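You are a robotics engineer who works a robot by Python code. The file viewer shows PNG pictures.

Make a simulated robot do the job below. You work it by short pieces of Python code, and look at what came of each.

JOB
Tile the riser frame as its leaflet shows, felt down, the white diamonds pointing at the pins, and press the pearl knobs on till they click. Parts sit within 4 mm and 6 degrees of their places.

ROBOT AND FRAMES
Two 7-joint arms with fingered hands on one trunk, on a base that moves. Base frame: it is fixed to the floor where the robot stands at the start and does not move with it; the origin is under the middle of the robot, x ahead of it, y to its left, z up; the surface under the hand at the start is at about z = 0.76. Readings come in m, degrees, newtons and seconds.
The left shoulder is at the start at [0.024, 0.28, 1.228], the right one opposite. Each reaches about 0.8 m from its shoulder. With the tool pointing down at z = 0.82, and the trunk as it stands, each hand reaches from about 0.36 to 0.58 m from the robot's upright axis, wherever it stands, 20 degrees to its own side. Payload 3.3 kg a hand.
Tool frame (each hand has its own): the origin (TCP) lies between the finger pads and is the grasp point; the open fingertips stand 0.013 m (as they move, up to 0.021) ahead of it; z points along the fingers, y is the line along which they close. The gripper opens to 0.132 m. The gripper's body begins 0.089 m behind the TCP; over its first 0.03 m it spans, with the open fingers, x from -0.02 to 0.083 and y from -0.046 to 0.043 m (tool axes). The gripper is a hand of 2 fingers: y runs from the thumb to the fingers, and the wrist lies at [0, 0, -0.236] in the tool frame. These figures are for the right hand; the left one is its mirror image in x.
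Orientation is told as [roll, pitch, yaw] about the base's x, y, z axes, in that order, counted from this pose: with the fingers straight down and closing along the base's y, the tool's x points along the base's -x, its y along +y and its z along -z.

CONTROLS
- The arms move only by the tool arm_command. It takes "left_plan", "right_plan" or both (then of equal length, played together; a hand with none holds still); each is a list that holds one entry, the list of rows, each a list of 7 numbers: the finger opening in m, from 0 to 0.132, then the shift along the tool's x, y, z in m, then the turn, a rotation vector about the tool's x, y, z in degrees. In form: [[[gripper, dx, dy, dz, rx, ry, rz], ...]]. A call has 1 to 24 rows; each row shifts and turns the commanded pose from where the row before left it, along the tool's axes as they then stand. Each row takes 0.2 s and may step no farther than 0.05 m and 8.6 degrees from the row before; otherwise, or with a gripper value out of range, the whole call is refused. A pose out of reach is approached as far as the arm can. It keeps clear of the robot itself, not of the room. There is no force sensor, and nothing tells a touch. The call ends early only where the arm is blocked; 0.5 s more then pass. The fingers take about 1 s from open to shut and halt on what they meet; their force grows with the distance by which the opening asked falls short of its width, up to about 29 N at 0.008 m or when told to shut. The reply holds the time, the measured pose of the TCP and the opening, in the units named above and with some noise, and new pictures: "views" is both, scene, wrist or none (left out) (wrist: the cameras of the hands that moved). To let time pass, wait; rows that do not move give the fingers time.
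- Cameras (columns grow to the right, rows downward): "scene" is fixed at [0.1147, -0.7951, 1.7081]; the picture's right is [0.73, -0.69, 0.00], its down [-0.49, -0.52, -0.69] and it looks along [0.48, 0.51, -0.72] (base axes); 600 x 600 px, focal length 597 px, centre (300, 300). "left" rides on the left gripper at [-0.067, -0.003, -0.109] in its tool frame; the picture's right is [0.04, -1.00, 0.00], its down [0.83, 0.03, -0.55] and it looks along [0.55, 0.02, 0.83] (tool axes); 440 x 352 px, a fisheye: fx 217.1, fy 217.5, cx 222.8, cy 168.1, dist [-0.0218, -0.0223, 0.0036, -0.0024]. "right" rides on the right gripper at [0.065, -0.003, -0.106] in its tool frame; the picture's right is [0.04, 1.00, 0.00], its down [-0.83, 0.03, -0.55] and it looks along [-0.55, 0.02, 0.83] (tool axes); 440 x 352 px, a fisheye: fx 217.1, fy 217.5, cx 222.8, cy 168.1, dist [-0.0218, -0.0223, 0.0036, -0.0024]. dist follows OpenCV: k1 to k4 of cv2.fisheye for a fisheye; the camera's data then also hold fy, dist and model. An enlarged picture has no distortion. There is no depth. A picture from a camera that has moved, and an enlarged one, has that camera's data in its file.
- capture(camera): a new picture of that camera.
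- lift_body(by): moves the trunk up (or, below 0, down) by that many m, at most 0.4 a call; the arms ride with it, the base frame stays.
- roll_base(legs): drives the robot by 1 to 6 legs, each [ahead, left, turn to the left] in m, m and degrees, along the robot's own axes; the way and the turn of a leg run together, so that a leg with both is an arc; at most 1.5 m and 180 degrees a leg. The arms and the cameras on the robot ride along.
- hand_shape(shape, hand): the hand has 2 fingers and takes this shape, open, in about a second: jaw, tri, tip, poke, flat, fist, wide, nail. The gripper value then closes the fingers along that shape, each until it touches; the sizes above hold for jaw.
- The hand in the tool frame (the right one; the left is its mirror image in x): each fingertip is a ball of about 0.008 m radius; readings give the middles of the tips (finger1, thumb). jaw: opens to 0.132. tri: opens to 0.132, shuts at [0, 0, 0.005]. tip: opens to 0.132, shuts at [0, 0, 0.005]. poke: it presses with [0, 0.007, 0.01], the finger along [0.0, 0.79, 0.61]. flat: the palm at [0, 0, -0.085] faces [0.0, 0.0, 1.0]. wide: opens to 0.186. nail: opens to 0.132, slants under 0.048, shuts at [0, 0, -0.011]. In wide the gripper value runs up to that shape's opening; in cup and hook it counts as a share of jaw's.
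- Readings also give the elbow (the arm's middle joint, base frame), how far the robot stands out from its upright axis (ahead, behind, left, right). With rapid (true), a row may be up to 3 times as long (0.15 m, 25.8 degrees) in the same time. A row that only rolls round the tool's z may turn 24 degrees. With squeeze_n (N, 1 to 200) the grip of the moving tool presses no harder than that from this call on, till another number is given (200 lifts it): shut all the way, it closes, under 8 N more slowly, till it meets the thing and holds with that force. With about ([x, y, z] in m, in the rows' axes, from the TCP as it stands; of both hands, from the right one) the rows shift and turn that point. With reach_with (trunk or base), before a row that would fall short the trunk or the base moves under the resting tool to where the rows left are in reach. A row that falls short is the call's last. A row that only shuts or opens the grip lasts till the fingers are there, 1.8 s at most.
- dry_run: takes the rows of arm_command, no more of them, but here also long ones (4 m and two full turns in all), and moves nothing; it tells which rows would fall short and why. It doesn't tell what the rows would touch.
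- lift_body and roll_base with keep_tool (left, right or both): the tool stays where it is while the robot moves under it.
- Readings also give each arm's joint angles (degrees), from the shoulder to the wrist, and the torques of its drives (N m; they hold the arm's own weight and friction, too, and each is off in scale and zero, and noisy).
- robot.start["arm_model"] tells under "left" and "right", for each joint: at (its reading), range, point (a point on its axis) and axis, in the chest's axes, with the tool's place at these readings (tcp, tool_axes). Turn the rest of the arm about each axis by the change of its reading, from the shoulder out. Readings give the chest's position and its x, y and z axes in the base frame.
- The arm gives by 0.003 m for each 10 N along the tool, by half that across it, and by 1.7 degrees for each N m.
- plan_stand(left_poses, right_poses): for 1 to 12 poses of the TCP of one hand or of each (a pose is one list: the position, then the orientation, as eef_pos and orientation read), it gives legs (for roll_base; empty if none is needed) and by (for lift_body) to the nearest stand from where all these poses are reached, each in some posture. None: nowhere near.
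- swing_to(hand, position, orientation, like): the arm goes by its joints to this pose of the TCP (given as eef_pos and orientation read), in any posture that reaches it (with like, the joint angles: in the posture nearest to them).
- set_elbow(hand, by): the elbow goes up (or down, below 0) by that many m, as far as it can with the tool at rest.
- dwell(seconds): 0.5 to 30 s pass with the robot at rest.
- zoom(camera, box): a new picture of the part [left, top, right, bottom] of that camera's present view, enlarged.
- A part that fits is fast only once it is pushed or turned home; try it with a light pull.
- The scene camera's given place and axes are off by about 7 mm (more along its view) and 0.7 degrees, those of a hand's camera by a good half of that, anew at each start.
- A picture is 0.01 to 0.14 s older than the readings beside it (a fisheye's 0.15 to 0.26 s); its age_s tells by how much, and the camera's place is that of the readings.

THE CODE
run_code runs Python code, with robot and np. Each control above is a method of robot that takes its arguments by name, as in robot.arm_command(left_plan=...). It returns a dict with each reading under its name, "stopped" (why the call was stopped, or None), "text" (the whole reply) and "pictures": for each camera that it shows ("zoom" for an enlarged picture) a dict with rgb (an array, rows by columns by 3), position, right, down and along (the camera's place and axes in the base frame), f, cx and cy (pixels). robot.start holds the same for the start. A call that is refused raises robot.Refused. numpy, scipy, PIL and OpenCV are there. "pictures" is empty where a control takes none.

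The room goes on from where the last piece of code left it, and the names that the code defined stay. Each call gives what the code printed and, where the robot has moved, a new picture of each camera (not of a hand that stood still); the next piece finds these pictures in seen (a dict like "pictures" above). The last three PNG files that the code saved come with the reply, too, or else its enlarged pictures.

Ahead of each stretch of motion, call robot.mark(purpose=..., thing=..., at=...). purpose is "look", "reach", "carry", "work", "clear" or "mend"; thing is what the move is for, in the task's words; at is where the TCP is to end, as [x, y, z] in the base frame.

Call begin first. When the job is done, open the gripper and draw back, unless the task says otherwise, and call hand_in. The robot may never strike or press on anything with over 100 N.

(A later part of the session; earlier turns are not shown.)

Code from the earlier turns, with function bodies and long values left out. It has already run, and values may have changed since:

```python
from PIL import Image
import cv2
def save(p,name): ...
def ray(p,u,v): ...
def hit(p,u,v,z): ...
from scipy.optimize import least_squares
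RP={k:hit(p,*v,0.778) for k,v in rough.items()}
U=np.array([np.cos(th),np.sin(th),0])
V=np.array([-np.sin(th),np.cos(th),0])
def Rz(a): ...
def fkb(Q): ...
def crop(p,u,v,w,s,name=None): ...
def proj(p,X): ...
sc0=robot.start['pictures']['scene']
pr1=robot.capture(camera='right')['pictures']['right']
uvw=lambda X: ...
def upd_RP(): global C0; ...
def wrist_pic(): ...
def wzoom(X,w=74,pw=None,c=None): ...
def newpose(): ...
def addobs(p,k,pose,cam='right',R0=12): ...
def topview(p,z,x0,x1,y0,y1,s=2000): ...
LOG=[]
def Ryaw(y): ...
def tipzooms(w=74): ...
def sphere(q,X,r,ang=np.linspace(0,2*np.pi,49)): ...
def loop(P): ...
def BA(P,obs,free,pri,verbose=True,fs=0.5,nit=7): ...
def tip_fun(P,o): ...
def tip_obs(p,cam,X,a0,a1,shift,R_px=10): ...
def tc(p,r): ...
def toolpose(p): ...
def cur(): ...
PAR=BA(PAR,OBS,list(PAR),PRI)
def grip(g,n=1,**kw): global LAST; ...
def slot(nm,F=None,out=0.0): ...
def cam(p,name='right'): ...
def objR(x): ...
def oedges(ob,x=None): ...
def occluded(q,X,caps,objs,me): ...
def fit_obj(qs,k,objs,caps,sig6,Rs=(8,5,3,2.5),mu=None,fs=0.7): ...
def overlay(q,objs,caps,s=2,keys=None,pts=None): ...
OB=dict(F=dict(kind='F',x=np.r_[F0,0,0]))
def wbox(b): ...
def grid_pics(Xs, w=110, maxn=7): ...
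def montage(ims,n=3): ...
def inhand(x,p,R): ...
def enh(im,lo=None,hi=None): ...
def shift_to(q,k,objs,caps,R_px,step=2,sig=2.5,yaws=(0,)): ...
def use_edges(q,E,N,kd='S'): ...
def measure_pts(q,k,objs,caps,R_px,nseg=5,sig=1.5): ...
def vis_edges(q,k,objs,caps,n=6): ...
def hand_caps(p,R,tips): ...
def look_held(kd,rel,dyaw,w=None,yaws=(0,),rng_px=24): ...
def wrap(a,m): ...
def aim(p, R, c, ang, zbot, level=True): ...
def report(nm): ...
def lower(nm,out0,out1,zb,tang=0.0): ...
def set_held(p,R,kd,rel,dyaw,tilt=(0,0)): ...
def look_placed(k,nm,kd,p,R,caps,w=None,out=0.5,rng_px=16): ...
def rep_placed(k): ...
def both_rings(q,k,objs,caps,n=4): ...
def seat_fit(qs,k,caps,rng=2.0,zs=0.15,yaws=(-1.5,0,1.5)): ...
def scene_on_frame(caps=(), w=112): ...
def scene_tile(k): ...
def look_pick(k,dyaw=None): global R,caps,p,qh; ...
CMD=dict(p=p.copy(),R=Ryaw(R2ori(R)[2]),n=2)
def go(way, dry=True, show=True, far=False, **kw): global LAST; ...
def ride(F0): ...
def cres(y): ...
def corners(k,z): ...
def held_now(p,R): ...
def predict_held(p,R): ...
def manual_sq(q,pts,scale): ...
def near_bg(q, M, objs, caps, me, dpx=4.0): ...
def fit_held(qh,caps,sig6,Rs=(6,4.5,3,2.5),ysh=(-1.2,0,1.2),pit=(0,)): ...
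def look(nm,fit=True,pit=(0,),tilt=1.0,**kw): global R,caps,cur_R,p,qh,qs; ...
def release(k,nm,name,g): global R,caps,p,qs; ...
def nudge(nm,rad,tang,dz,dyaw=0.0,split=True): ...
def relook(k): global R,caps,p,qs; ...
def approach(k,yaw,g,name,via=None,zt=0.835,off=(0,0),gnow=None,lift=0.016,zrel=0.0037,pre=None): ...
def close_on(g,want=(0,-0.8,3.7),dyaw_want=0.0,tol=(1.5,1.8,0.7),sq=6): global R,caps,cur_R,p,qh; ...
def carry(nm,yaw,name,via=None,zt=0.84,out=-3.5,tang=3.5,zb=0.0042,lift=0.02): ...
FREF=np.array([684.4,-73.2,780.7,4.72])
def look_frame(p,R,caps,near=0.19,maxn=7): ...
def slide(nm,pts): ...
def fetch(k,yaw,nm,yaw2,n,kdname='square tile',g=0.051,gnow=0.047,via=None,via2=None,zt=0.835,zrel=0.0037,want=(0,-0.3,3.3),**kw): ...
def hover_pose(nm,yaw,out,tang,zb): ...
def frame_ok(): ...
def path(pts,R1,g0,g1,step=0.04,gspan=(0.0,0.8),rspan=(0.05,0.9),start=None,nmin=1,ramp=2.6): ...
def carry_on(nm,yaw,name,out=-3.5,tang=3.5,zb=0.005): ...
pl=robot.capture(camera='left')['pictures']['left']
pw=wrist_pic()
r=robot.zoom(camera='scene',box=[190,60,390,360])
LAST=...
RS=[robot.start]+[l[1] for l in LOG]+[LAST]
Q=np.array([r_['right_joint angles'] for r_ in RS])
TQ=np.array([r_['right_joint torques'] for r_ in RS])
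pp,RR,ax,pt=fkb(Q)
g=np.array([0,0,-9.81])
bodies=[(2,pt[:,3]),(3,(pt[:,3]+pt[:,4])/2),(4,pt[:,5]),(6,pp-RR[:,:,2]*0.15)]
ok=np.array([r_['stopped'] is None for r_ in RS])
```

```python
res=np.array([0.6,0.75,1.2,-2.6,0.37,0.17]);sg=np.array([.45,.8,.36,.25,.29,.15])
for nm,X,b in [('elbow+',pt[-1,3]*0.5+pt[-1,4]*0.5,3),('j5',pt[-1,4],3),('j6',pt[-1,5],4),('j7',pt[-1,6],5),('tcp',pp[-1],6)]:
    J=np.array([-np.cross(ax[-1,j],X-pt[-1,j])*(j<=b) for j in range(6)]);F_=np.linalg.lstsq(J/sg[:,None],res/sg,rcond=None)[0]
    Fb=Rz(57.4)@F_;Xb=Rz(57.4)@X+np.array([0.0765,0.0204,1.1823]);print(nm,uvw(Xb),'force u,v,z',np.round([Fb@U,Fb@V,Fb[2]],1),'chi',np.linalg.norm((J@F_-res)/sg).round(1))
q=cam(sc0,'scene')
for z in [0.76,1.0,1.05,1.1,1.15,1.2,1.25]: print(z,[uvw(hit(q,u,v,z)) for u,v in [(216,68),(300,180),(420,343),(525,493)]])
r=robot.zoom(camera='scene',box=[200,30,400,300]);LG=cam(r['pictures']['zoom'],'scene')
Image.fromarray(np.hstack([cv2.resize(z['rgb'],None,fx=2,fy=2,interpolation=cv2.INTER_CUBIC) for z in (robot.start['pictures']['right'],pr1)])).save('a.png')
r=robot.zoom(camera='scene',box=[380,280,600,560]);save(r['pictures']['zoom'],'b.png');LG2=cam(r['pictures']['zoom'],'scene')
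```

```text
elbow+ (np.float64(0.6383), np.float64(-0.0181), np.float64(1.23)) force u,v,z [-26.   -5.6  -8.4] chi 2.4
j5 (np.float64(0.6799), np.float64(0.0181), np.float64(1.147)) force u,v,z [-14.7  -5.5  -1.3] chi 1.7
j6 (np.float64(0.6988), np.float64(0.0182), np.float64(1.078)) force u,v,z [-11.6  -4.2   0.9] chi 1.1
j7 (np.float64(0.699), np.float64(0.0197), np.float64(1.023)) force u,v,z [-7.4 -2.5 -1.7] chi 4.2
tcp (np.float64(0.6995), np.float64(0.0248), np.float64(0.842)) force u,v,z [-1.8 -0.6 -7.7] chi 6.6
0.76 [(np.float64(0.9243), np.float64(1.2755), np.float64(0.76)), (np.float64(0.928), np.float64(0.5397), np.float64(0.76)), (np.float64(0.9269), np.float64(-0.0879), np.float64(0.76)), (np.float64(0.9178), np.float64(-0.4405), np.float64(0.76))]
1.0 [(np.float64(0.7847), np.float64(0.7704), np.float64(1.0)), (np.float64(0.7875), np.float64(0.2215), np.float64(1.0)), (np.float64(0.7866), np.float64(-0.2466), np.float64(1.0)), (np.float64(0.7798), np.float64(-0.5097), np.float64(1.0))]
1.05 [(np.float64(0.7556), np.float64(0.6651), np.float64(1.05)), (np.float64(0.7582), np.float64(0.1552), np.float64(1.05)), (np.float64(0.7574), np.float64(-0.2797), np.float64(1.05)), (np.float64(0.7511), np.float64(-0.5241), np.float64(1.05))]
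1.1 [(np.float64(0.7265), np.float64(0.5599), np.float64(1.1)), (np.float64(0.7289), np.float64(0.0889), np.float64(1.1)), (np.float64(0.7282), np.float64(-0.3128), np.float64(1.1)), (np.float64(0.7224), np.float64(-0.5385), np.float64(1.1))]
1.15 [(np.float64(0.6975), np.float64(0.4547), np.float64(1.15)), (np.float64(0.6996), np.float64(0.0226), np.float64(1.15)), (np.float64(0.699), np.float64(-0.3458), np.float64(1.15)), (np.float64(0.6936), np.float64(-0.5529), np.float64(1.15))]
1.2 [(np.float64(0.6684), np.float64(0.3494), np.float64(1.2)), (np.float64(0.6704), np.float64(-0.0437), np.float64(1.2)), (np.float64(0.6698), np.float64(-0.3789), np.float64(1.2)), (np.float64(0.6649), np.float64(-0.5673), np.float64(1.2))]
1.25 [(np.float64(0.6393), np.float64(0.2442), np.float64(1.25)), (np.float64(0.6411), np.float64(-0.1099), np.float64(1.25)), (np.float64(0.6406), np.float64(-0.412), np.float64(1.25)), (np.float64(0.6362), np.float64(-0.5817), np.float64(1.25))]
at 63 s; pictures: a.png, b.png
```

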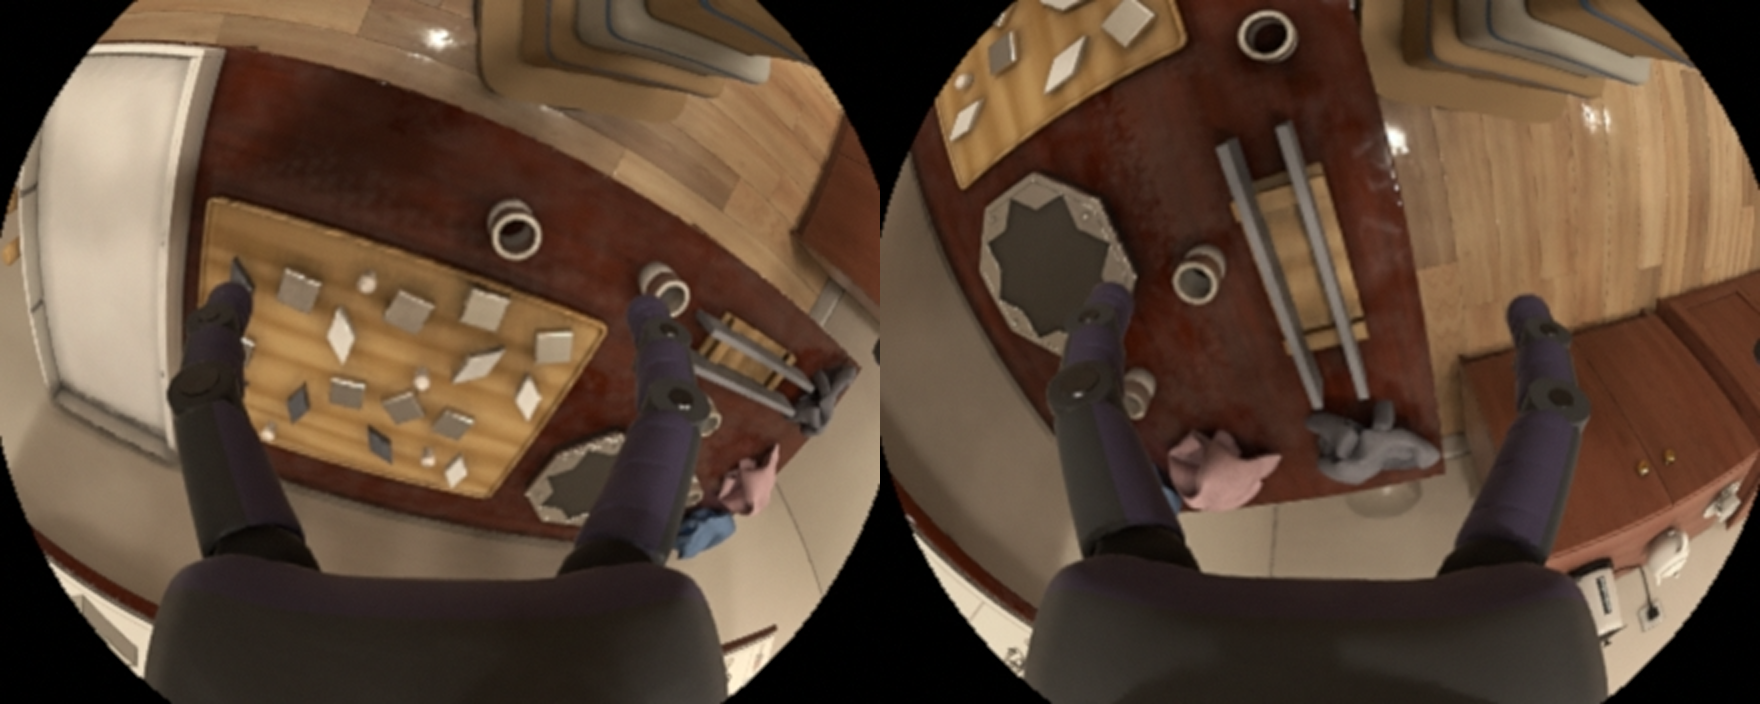

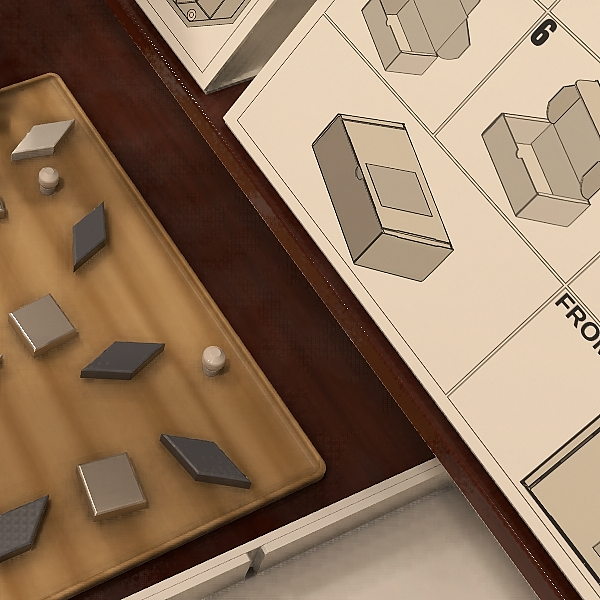

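```python
def fray(p,u,v):
    x=(u-p['cx'])/p['f'];y=(v-p['cy'])/p['fy'];td=np.hypot(x,y);k=p['dist'];t=td
    for i in range(30): t=td/(1+k[0]*t**2+k[1]*t**4+k[2]*t**6+k[3]*t**8)
    return np.sin(t)*(x*p['right']+y*p['down'])/td+np.cos(t)*p['along']
s0=cam(robot.start['pictures']['right']);s1=cam(pr1)
Image.fromarray(np.vstack([np.hstack([crop(s0,55,285,100,6),crop(s0,365,310,100,6)]),np.hstack([crop(s1,55,285,100,6),cv2.resize(LG['rgb'][:200,:200],(600,600),interpolation=cv2.INTER_CUBIC)])])).save('a.png')
print(LG['rgb'].shape)
```

```text
(600, 600, 3)
at 63 s; pictures: a.png
```

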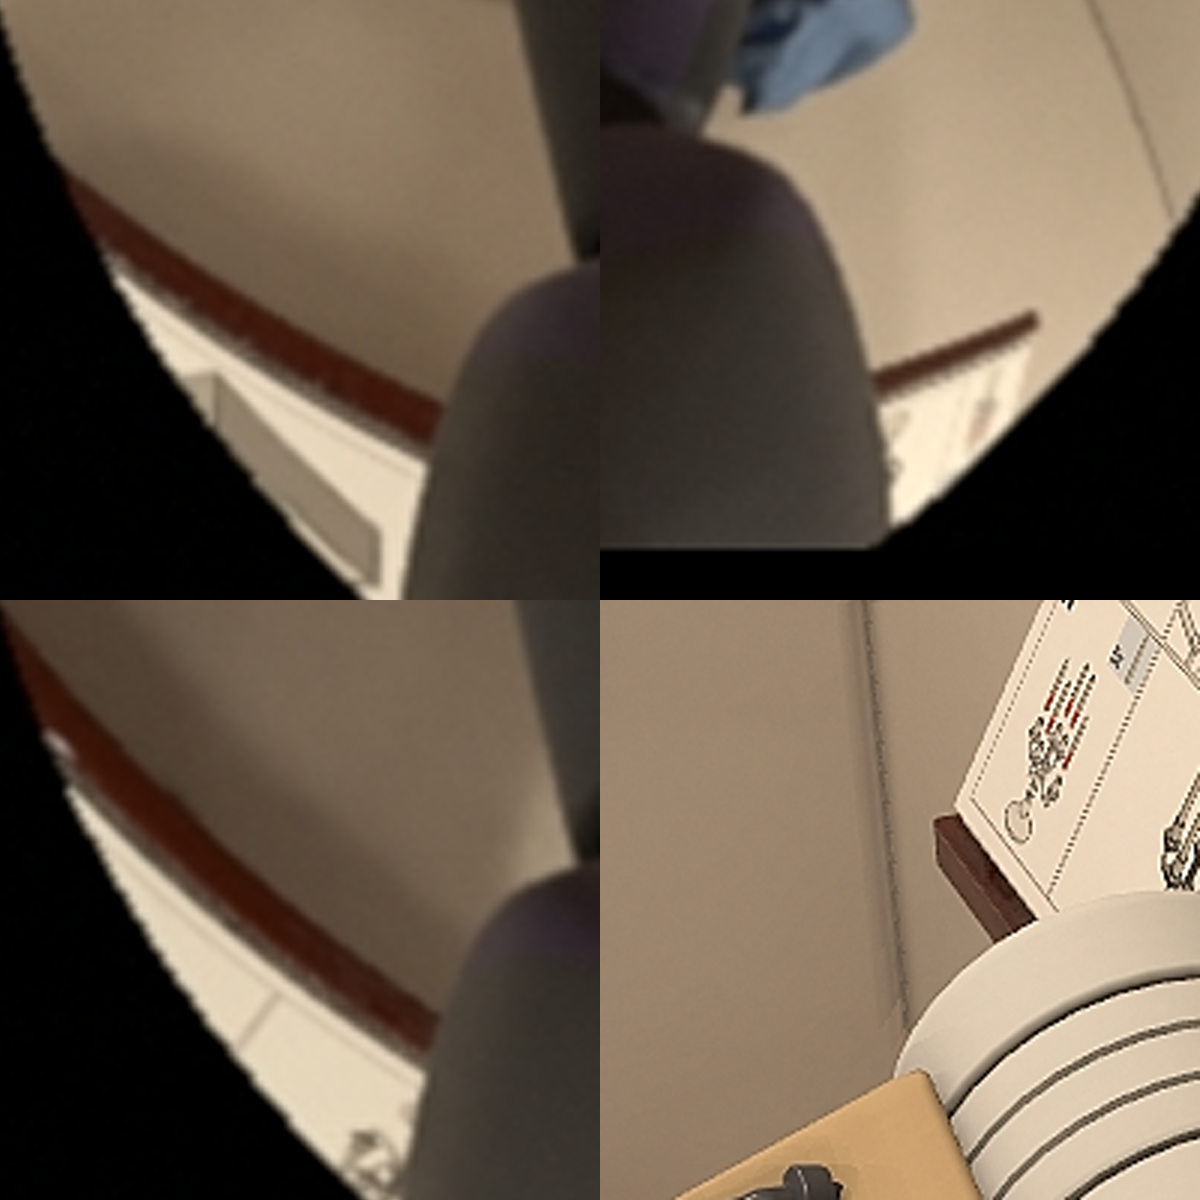

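```python
def line_fit(obs):
    def f(x):
        a=np.radians(x[2]);Uu=np.array([np.cos(a),np.sin(a),0]);Vv=np.array([-np.sin(a),np.cos(a),0]);A=Uu*x[0]+[0,0,x[1]]
        return [(A-o)@np.cross(d,Vv)/np.linalg.norm(np.cross(d,Vv))*1000 for o,d in obs]
    s=least_squares(f,[0.75,1.08,-19.5]);return s.x,s.fun.round(1)
f0=lambda u,v:(s0['position'],fray(s0,5+u/6,235+v/6));f0b=lambda u,v:(s0['position'],fray(s0,315+(u-600)/6,260+v/6));f1=lambda u,v:(s1['position'],fray(s1,5+u/6,235+(v-600)/6))
sl=lambda u,v:(LG['position'],ray(LG,(u-600)/3,(v-600)/3));s2=lambda u,v:(LG2['position'],ray(LG2,u,v))
print('lower front edge',line_fit([f0(75,177),f0(250,303),f0(440,408),f0b(875,377),f0b(1032,310),f1(15,632),f1(200,832),f1(435,1017),sl(936,862),sl(993,942),s2(105,0),s2(283,250),s2(535,590)]))
print('upper front edge',line_fit([f0(110,252),f0(250,345),f0(432,443),f0b(880,393),f0b(1038,323),f1(55,738),f1(200,888),f1(427,1052),sl(934,822),sl(1010,930),s2(122,0),s2(300,248),s2(552,590)]))
# wall behind the table, from the table's back edge
print([uvw(s0['position']+fray(s0,u,v)*(0.76-s0['position'][2])/fray(s0,u,v)[2]) for u,v in [(150,246),(250,262),(290,272)]])
for k in RP: print(k,round(RP[k]@U,3),round(RP[k]@V,3),end=' | ')
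print()
F=FREF
for nm in ['Q%d'%i for i in range(8)]+['R%d'%i for i in range(8)]:
    c,a=slot(nm,F);print(nm,round(np.r_[c,0]@U,3),round(np.r_[c,0]@V,3),'ang',round(a+19.5,1),end=' | ')
for i in range(4): X=F[:3]/1000+Rz(F[3]+90*i)@[0.1012,0,0];print('pin',i,uvw(X))
for r_ in RS[-6:]:
    P_,R_,a_,t_=fkb(np.array([r_['right_joint angles']]));Cx=np.array(r_['chest axes']).T;Xb=t_[0]@Cx.T+r_['chest position'];print(r_['t'],[uvw(x) for x in Xb[3:7]],(Cx@a_[0,5])@U,(Cx@a_[0,4])@U)
```

```text
lower front edge (array([  0.7306,   1.0848, -19.6148]), array([ 0.3,  0. , -0.4, -3.1,  1.3,  0.8,  0.5,  0.7, -0.2,  0.1, -0.6,  1.3, -0.7]))
upper front edge (array([  0.7316,   1.0986, -19.5596]), array([-2.6, -0.7,  0.3, -0.3,  3.3,  0.7, -1.3,  0.6, -0.5,  0.6, -2.1,  0.8,  1.1]))
[(np.float64(0.9466), np.float64(-0.2471), np.float64(0.76)), (np.float64(0.9014), np.float64(0.0996), np.float64(0.76)), (np.float64(0.9343), np.float64(0.2996), np.float64(0.76))]
S1 0.525 -0.019 | S2 0.51 -0.112 | S3 0.542 -0.185 | S4 0.56 -0.303 | S5 0.68 -0.08 | S6 0.675 -0.147 | S7 0.678 -0.219 | S8 0.665 -0.366 | W1 0.604 -0.011 | W2 0.581 -0.088 | W3 0.767 -0.038 | W4 0.599 -0.244 | D1 0.756 -0.154 | D2 0.724 -0.274 | D3 0.741 -0.376 | D4 0.582 -0.368 | K1 0.745 -0.091 | K2 0.617 -0.144 | K3 0.521 -0.237 | K4 0.787 -0.308 | P1 0.684 0.278 | P2 0.815 0.228 | P3 0.765 0.097 | P4 0.634 0.149 | C 0.725 0.19 | Q0 0.775 0.242 | Q1 0.724 0.261 | Q2 0.674 0.239 | Q3 0.654 0.188 | Q4 0.676 0.138 | Q5 0.727 0.118 | Q6 0.777 0.14 | Q7 0.797 0.191 | R0 0.761 0.206 | R1 0.739 0.226 | R2 0.71 0.225 | R3 0.689 0.204 | R4 0.69 0.174 | R5 0.711 0.154 | R6 0.741 0.154 | R7 0.761 0.176 | 
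Q0 0.719 0.212 ang 46.7 | Q1 0.667 0.231 ang 91.7 | Q2 0.617 0.209 ang 136.7 | Q3 0.598 0.157 ang 181.7 | Q4 0.62 0.107 ang 226.7 | Q5 0.672 0.088 ang 271.7 | Q6 0.722 0.11 ang 316.7 | Q7 0.741 0.162 ang 361.7 | R0 0.705 0.175 ang 24.2 | R1 0.683 0.196 ang 69.2 | R2 0.654 0.195 ang 114.2 | R3 0.633 0.173 ang 159.2 | R4 0.634 0.144 ang 204.2 | R5 0.656 0.123 ang 249.2 | R6 0.685 0.124 ang 294.2 | R7 0.706 0.146 ang 339.2 | pin 0 (np.float64(0.7619), np.float64(0.201), np.float64(0.781))
pin 1 (np.float64(0.6281), np.float64(0.2517), np.float64(0.781))
pin 2 (np.float64(0.5773), np.float64(0.1179), np.float64(0.781))
pin 3 (np.float64(0.7111), np.float64(0.0672), np.float64(0.781))
54.8 [(np.float64(0.5949), np.float64(-0.1112), np.float64(1.277)), (np.float64(0.6577), np.float64(-0.1442), np.float64(1.09)), (np.float64(0.6718), np.float64(-0.1504), np.float64(1.021)), (np.float64(0.6719), np.float64(-0.1505), np.float64(0.966))] 0.39527907246383154 0.896556858381378
55.5 [(np.float64(0.5952), np.float64(-0.1108), np.float64(1.277)), (np.float64(0.6583), np.float64(-0.1424), np.float64(1.089)), (np.float64(0.6724), np.float64(-0.1484), np.float64(1.02)), (np.float64(0.6725), np.float64(-0.1485), np.float64(0.965))] 0.39312861083517614 0.8978003421913416
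58.7 [(np.float64(0.5905), np.float64(-0.0619), np.float64(1.319)), (np.float64(0.6752), np.float64(-0.0087), np.float64(1.145)), (np.float64(0.6936), np.float64(-0.0112), np.float64(1.077)), (np.float64(0.6936), np.float64(-0.0112), np.float64(1.022))] 0.13685204749648786 0.9555604785833637
59.7 [(np.float64(0.5949), np.float64(-0.053), np.float64(1.313)), (np.float64(0.6775), np.float64(0.014), np.float64(1.144)), (np.float64(0.696), np.float64(0.0122), np.float64(1.075)), (np.float64(0.6961), np.float64(0.0122), np.float64(1.02))] 0.09938870933852431 0.9599557428193991
60.9 [(np.float64(0.5958), np.float64(-0.0521), np.float64(1.312)), (np.float64(0.6779), np.float64(0.0156), np.float64(1.143)), (np.float64(0.6963), np.float64(0.0137), np.float64(1.074)), (np.float64(0.6961), np.float64(0.0136), np.float64(1.019))] 0.09776363266128071 0.9606112374330638
62.9 [(np.float64(0.5941), np.float64(-0.052), np.float64(1.313)), (np.float64(0.6763), np.float64(0.0154), np.float64(1.143)), (np.float64(0.6947), np.float64(0.0134), np.float64(1.075)), (np.float64(0.6945), np.float64(0.0133), np.float64(1.02))] 0.09820634742926969 0.9606462870240614
at 63 s; pictures: none, as the robot has not moved
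```

```python
GC=[]
for j in range(6):
    A=np.stack([-np.einsum('ni,ni->n',ax[:,j],np.cross(X-pt[:,j],g))*(j<=b) for b,X in bodies]+[np.ones(len(Q))],1)
    GC.append(np.linalg.solve(A[ok].T@A[ok]+np.diag([.5,.5,.5,.5,1e-3]),A[ok].T@TQ[ok,j]+np.r_[.5*np.array([2,1,.8,1.2]),0]))
def tres(r_):
    P_,R_,a_,t_=fkb(np.array([r_['right_joint angles']]));bs=[(2,t_[0,3]),(3,(t_[0,3]+t_[0,4])/2),(4,t_[0,5]),(6,P_[0]-R_[0,:,2]*0.15)]
    return np.array([r_['right_joint torques'][j]-np.r_[[-a_[0,j]@np.cross(X-t_[0,j],[0,0,-9.81])*(j<=b) for b,X in bs],1]@GC[j] for j in range(6)])
def armpts(r_):
    P_,R_,a_,t_=fkb(np.array([r_['right_joint angles']]));Cx=np.array(r_['chest axes']).T;return t_[0]@Cx.T+r_['chest position'],a_[0]@Cx.T
def shelf_gap(r_):
    X,A=armpts(r_);out=[]
    for c_,rad in [(X[5],0.037),(X[4],0.055),((X[4]*2+X[3])/3,0.05),(X[3],0.07)]:
        u,z=c_@U,c_[2];front=0.731 if z<1.1 else 0.731+(z-1.1)*0.15
        out.append(np.hypot(max(front-u,0),max(1.083-z,0))-rad)
    return (np.array(out)*1000).round()
_go=go
def go(way,ulim=0.688,**kw):
    uu=[(w[1]-0.236*w[2][:,2])@U for w in way]
    if max(uu)>ulim: print('NOT MOVED: wrist too near the shelf',np.round(uu,3));return False
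    okk=_go(way,**kw)
    if kw.get('show',True): print('   torque left over',tres(LAST).round(1),'shelf gap mm',shelf_gap(LAST))
    return okk
p,R=cur();CMD.update(p=p,R=R,n=1)
T,R1=hover_pose('Q2',FREF[3]+67.5,-3.5,-3.5,0.005)
robot.mark(purpose='mend',thing='square tile 4 (back off the wall shelf, on to a nearer slot)',at=[float(T[0]),float(T[1]),0.796])
s0=p-U*0.014
way=[(0,s0,R)]+path([p-U*0.04+V*0.02,np.r_[0.635,-0.09,0.835],np.r_[T[:2]+[-0.003,-0.015],0.826],T+[0,0,0.015]],R1,0,0,start=(s0,R),step=0.035)+[(0,T+[0,0,0.006],R1)]+[(0,T,R1)]*3
print(len(way))
if go(way,far=True): look('Q2')
```

```text
19
t 66.7 stop None meas-cmd mm [ 0.8 -0.6  0.2] deg [-0.2  -0.   -0.34] w 0.0378 tips [[-0.0001, 0.0264, 0.0055], [-0.0001, -0.0269, 0.0044]] q [-47.7, 128.9, -5.2, 106.4, -26.4, 9.3, 24.8]
   torque left over [ 0.7 -1.1 -0.1  0.4 -0.1 -0.1] shelf gap mm [82. 68. 85. 91.]
frame [683.51 -73.46 781.83   4.58   0.04  -0.13] sd [0.12 0.18 0.09 0.12 0.11 0.1 ] 62 0.35 5
held [657.03 -11.7  798.81  71.87  -0.13   0.58] 33 41.6 0.1 in hand [-0.48 -0.26  2.37] -0.01
Q2 radial -4.70 tang -4.46 yaw -0.21 bottom over frame top 4.18
at 67 s; pictures: scene, right, a.png
```

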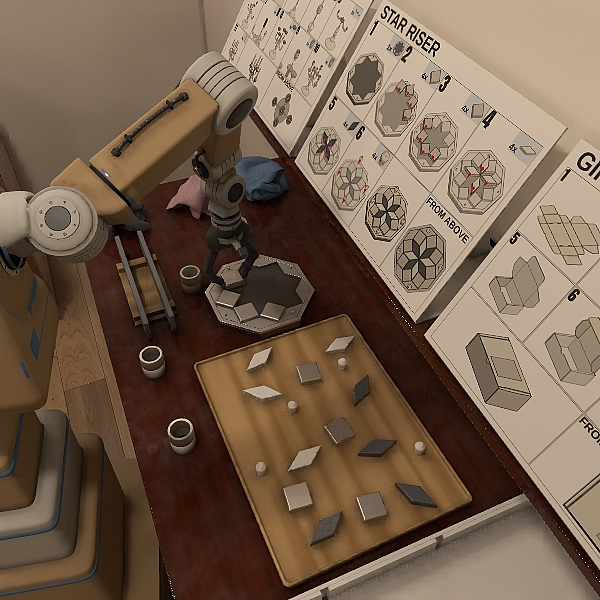

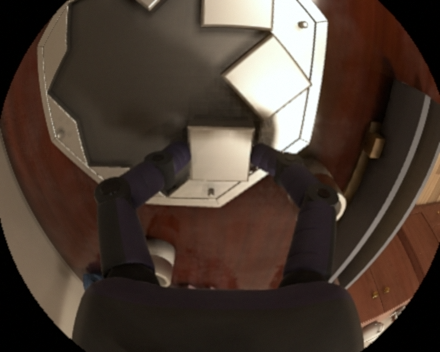

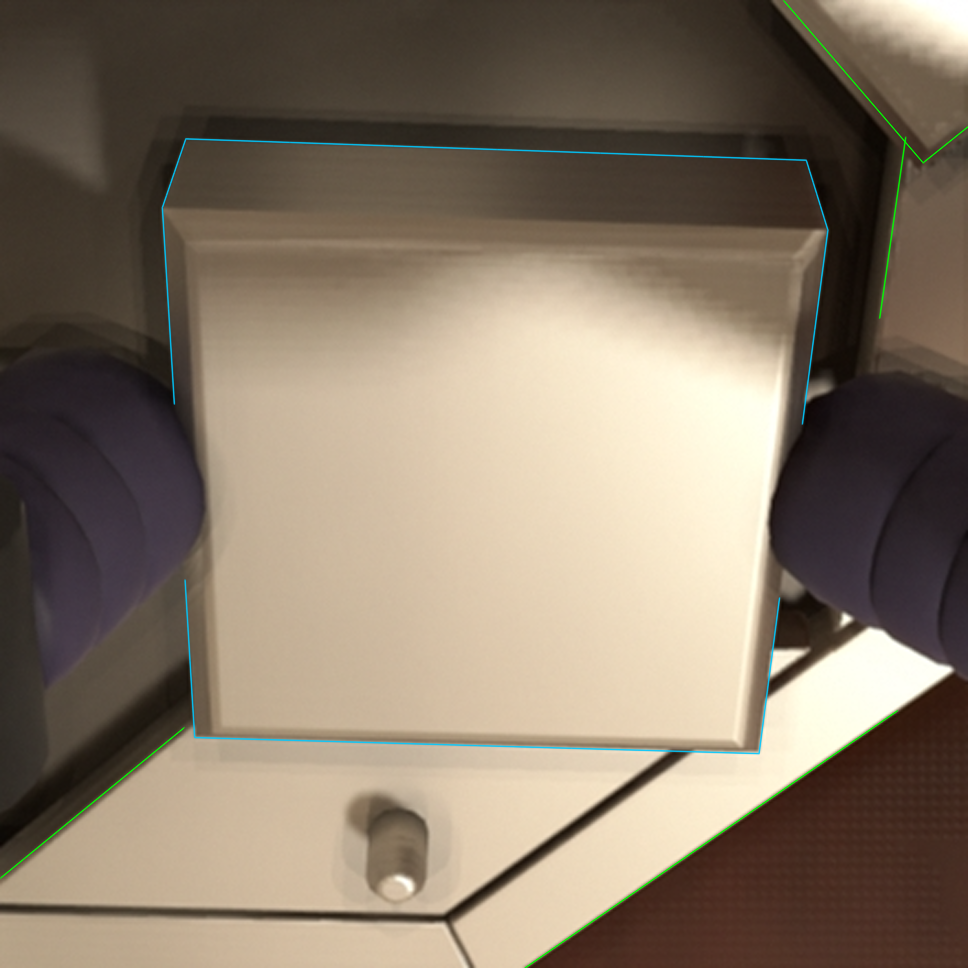

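```python
import inspect, time
look('Q2')
s=robot.capture(camera='scene')['pictures']['scene']
Image.fromarray(cv2.resize(s['rgb'],None,fx=1.6,fy=1.6,interpolation=cv2.INTER_CUBIC)).save('b.png')
w=wrist_pic()
Image.fromarray(cv2.resize(w['rgb'],None,fx=2,fy=2,interpolation=cv2.INTER_CUBIC)).save('c.png')
```

```text
frame [683.51 -73.45 781.83   4.58   0.04  -0.12] sd [0.12 0.19 0.09 0.12 0.11 0.1 ] 62 0.35 5
held [656.98 -11.74 798.96  71.85  -0.17   0.63] 33 41.6 0.1 in hand [-0.43 -0.23  2.22] -0.03
Q2 radial -4.73 tang -4.40 yaw -0.23 bottom over frame top 4.33
at 67 s; pictures: a.png, b.png, c.png
```

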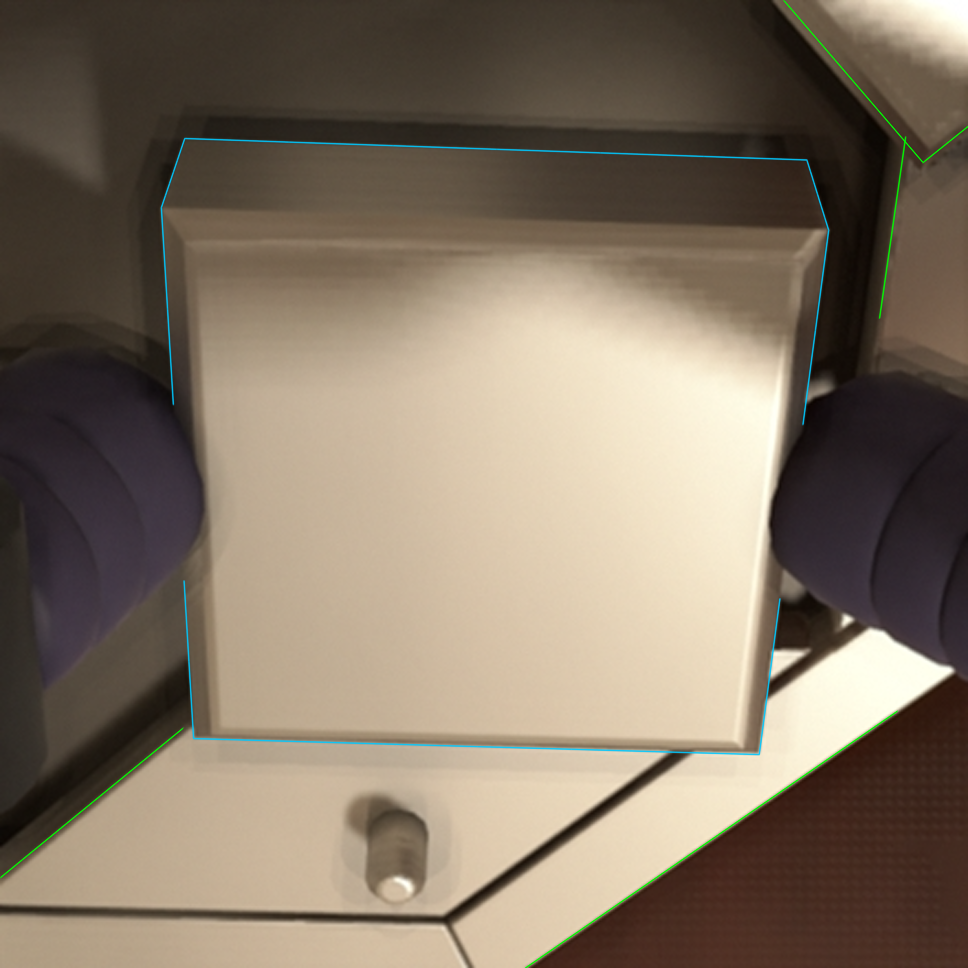

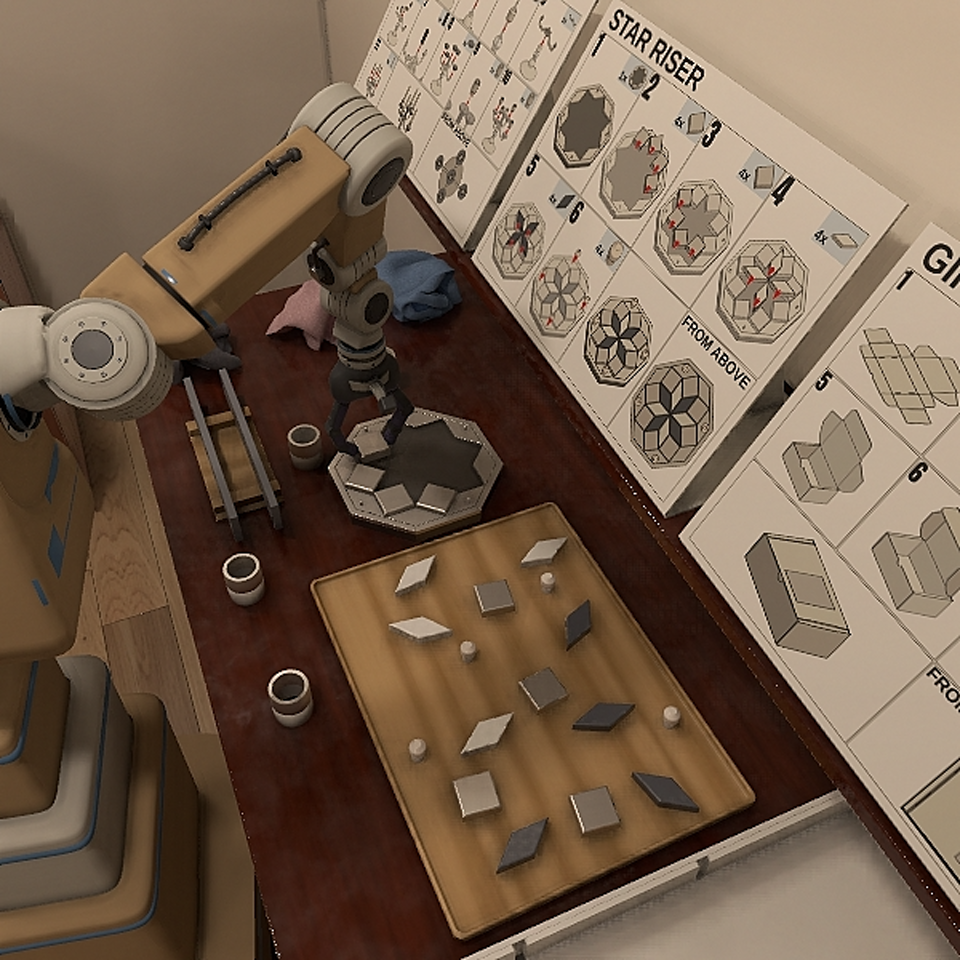

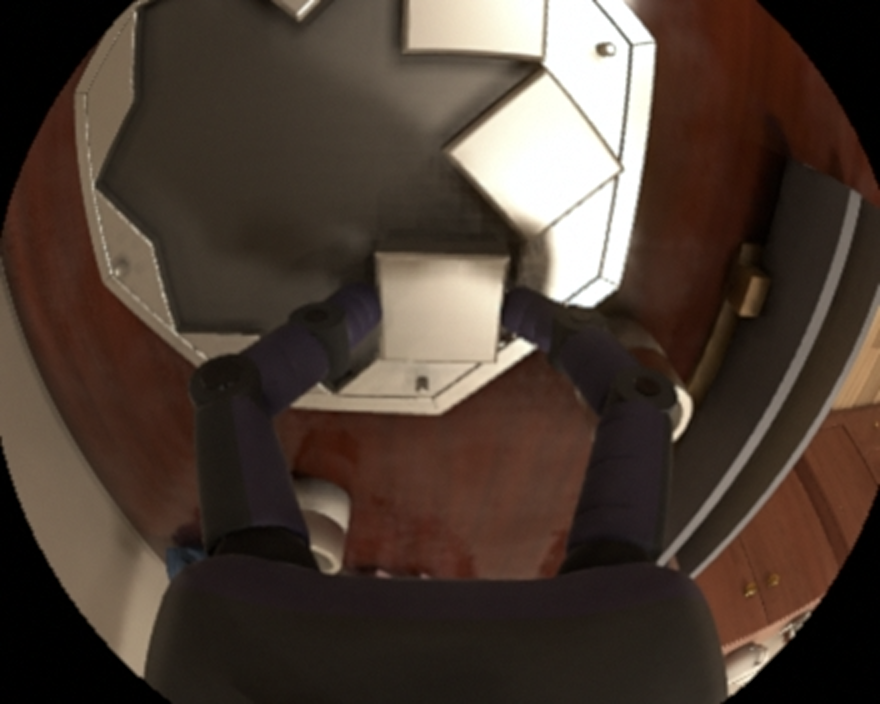

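```python
zb=15.2-2.3-12.8
robot.mark(purpose='carry',thing='square tile 4 into its notch',at=[float(p[0]),float(p[1]+0.005),float(p[2]-0.004)])
go(slide('Q2',[(-3.8,-2.8,1.8),(-2.2,-1.2,zb),(-0.3,-0.3,zb),(0.9,0,zb)]))
look('Q2')
```

```text
t 68.0 stop None meas-cmd mm [-1.3  0.4 -0.7] deg [-0.13  0.12  0.08] w 0.0377 tips [[-0.0001, 0.0264, 0.0055], [-0.0001, -0.0269, 0.0044]] q [-48.9, 129.2, -4.2, 107.4, -26.2, 8.1, 25.4]
   torque left over [ 0.7 -0.6  0.6  0.7  0.4  0.2] shelf gap mm [91. 73. 89. 91.]
frame [682.06 -72.37 780.65   4.69   0.03  -0.13] sd [0.13 0.19 0.09 0.13 0.11 0.1 ] 64 0.29 5
held [649.1   -8.11 793.72  72.17  -0.21   0.87] 33 40.3 0.1 in hand [-0.39 -0.63  2.4 ] -0.19
Q2 radial 0.43 tang 0.07 yaw -0.01 bottom over frame top 0.27
at 68 s; pictures: scene, right, a.png
```

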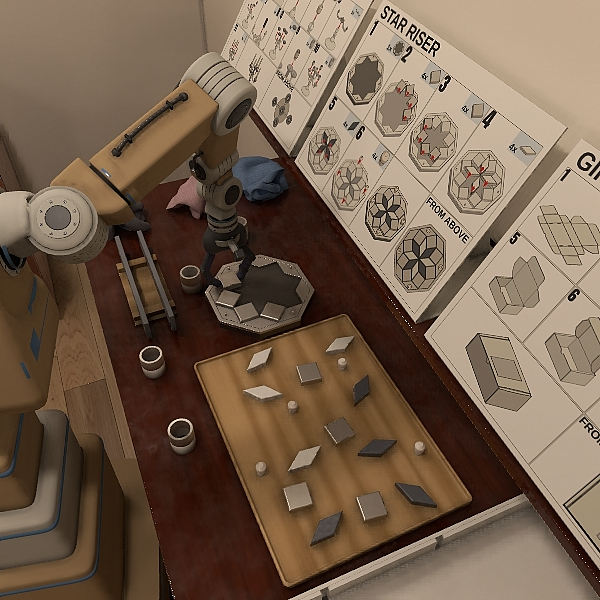

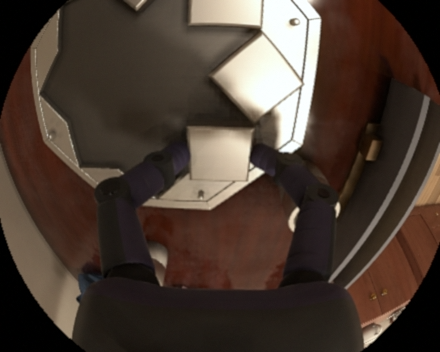

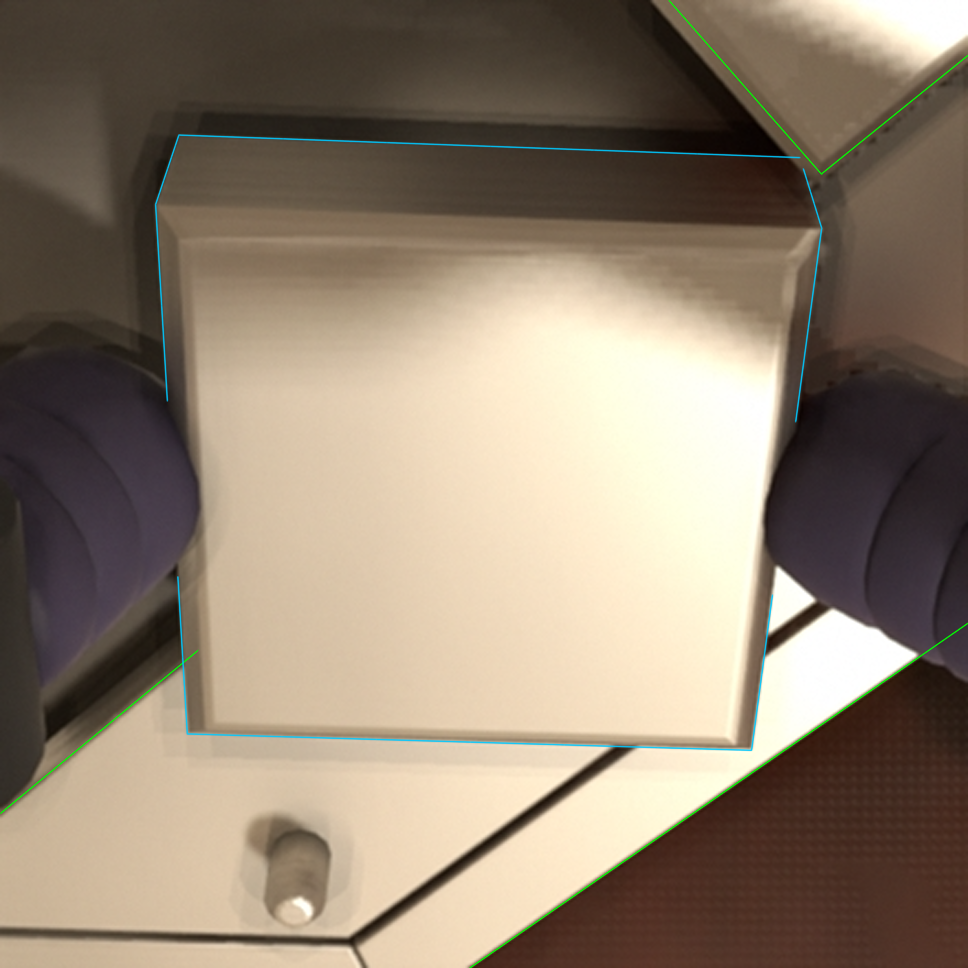

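```python
release('S6','Q2','square tile 4',0.047)
frame_ok()
```

```text
grip t 69.1 None w 0.0459 [[0.0009, 0.0305, 0.0056], [-0.0002, -0.0326, 0.0035]]
frame [682.12 -72.63 780.69   4.66   0.01  -0.12] sd [0.12 0.19 0.09 0.13 0.11 0.1 ] 65 0.33 5
S6 Q2 radial 0.29 tang 0.01 yaw 0.15 top over frame 8.80 tilt -0.0 -0.0 36 0.38
frame in scene moved [0.04 0.04 0.   0.01]
at 69 s; pictures: scene, right, a.png
```

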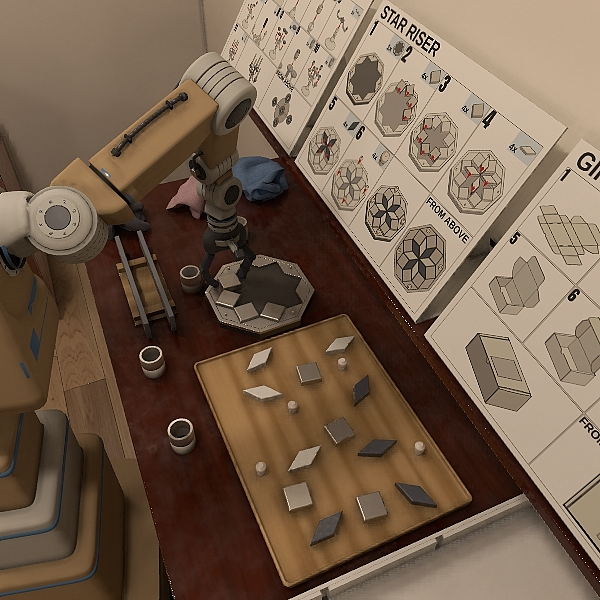

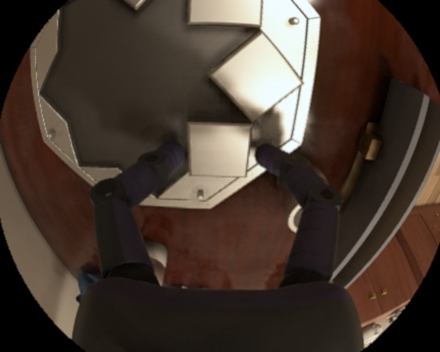

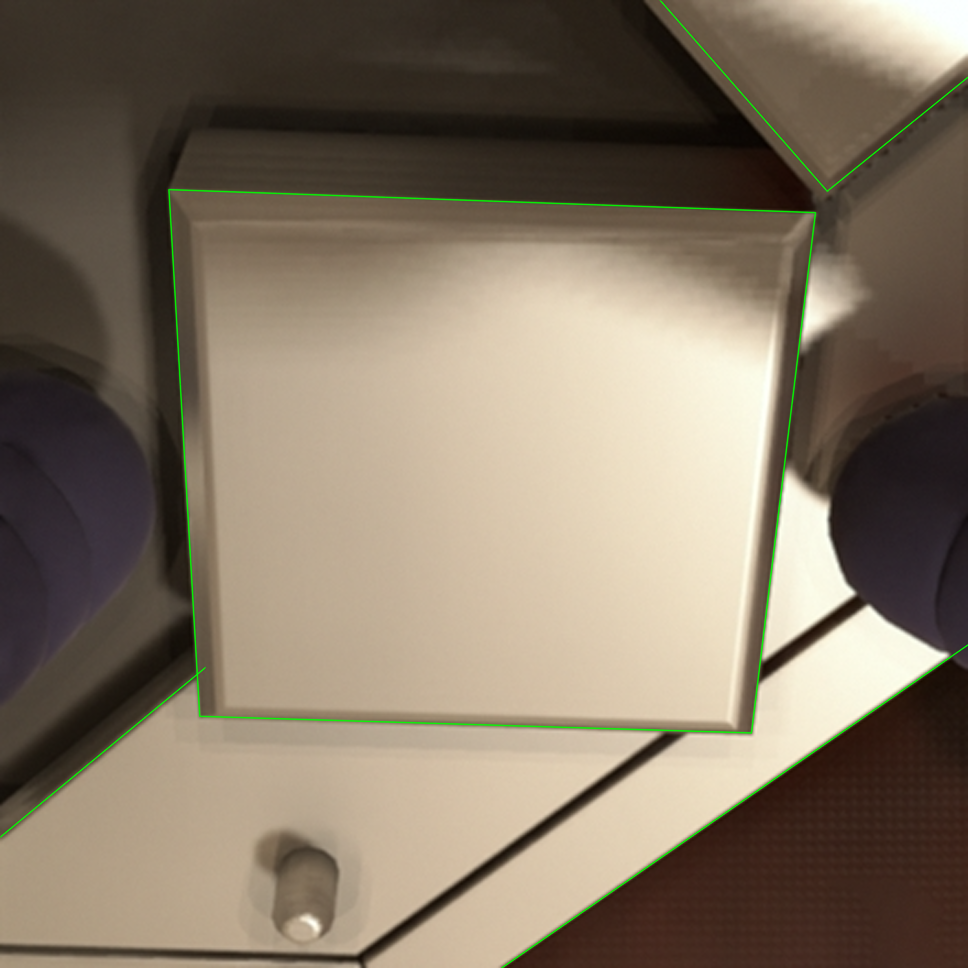

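```python
def pin_xy(i,F=None,r=101.2):
    F=OB['F']['x'] if F is None else F
    return F[:3]+Rz(F[3]+90*i)@[r,0,0]
PINV=[]
def pin_views(ids,w=40):
    ims=[]
    for i in ids:
        X=pin_xy(i)/1000
        q=cam(wzoom(X+[0,0,0.005],w));PINV.append((i,q,OB['F']['x'].copy()))
        im=q['rgb'].copy()
        for z in (0,0.005,0.010):
            u=proj(q,X+[0,0,z]);cv2.circle(im,(int(round(u[0])),int(round(u[1]))),2,(0,255,0),-1)
        ims.append(im)
    Image.fromarray(np.hstack(ims)).save('b.png')
pin_views([0,1,2])
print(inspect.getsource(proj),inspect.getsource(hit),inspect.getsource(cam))
```

```text
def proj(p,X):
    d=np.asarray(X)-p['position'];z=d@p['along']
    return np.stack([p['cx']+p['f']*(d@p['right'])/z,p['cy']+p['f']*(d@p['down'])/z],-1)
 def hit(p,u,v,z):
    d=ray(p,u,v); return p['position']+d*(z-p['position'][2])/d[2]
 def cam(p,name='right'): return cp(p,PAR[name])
at 69 s; pictures: b.png
```

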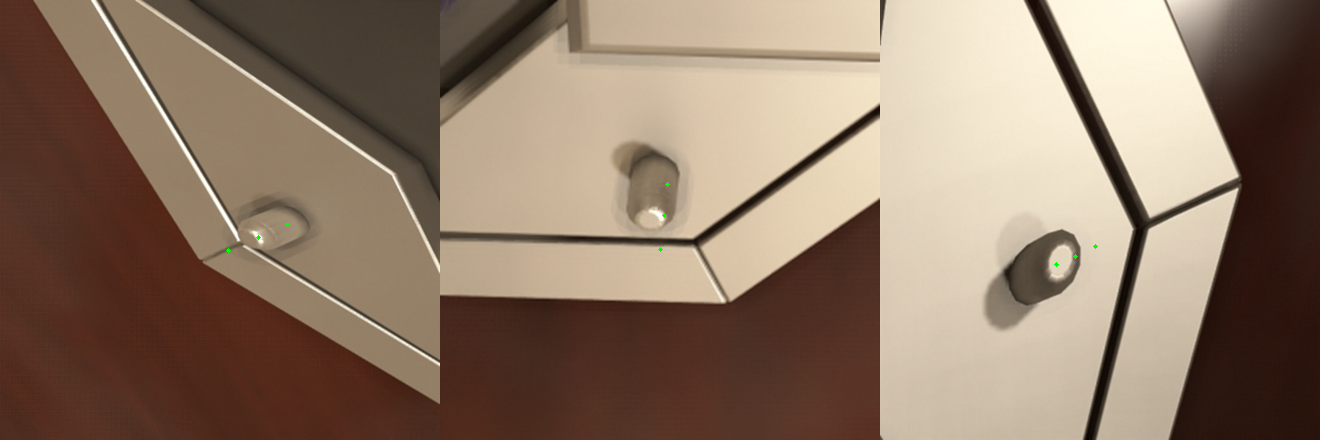

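```python
F=OB['F']['x']
for (i,q,_),b,t in zip(PINV,[(287,220),(214,178),(152,278)],[(254,237),(211,218),(181,261)]):
    X=hit(q,*b,F[2]/1000)*1000;e=Rz(F[3]+90*i).T@(X-F[:3])
    print(i,e.round(2),[ (h,(Rz(F[3]+90*i).T@(hit(q,*t,(F[2]+h)/1000)*1000-F[:3]))[:2].round(2)) for h in (5,6,7)])
print(PAR['Fd'])
```

```text
0 [100.52  -0.49   0.  ] [(5, array([101.87,  -0.16])), (6, array([100.65,  -0.15])), (7, array([99.43, -0.15]))]
1 [100.    -1.01   0.  ] [(5, array([101.09,  -1.36])), (6, array([100.3 ,  -0.93])), (7, array([99.52, -0.49]))]
2 [98.76 -0.22  0.  ] [(5, array([99.89,  0.07])), (6, array([99.53,  0.06])), (7, array([99.17,  0.05]))]
[ 41.958    0.45   110.4155]
at 69 s; pictures: none, as the robot has not moved
```

```python
X,A=armpts(LAST)
print(np.c_[X[:,:2]@U[:2],X[:,:2]@V[:2],X[:,2]].round(3));print(np.c_[A[:,:2]@U[:2],A[:,:2]@V[:2],A[:,2]].round(2))
print({k:np.round(RP[k],4) for k in RP if k[0] in 'SWDK'})
```

```text
[[ 0.275  0.013  1.183]
 [ 0.339 -0.002  1.183]
 [ 0.415  0.024  1.218]
 [ 0.596  0.101  1.277]
 [ 0.604  0.203  1.105]
 [ 0.613  0.207  1.035]
 [ 0.613  0.207  0.98 ]]
[[ 0.97 -0.23 -0.  ]
 [-0.14 -0.62  0.77]
 [ 0.87  0.3   0.4 ]
 [-0.47  0.77  0.43]
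 [ 0.88  0.45  0.14]
 [-0.46  0.89 -0.  ]
 [ 0.   -0.   -1.  ]]
{'S1': array([ 0.4884, -0.1935,  0.779 ]), 'S2': array([ 0.4436, -0.2761,  0.779 ]), 'S3': array([ 0.4493, -0.3556,  0.779 ]), 'S4': array([ 0.4265, -0.473 ,  0.779 ]), 'S5': array([ 0.6142, -0.3019,  0.779 ]), 'S6': array([ 0.587 , -0.3634,  0.779 ]), 'S7': array([ 0.5662, -0.4324,  0.779 ]), 'S8': array([ 0.5045, -0.5666,  0.779 ]), 'W1': array([ 0.5657, -0.2117,  0.779 ]), 'W2': array([ 0.5179, -0.2772,  0.779 ]), 'W3': array([ 0.7104, -0.2922,  0.779 ]), 'W4': array([ 0.4827, -0.4301,  0.779 ]), 'D1': array([ 0.6609, -0.3969,  0.779 ]), 'D2': array([ 0.5908, -0.4999,  0.779 ]), 'D3': array([ 0.5729, -0.6017,  0.779 ]), 'D4': array([ 0.4258, -0.5417,  0.779 ]), 'K1': array([ 0.6721, -0.3341,  0.793 ]), 'K2': array([ 0.5338, -0.342 ,  0.793 ]), 'K3': array([ 0.4117, -0.3977,  0.793 ]), 'K4': array([ 0.6388, -0.5531,  0.793 ])}
at 69 s; pictures: none, as the robot has not moved
```

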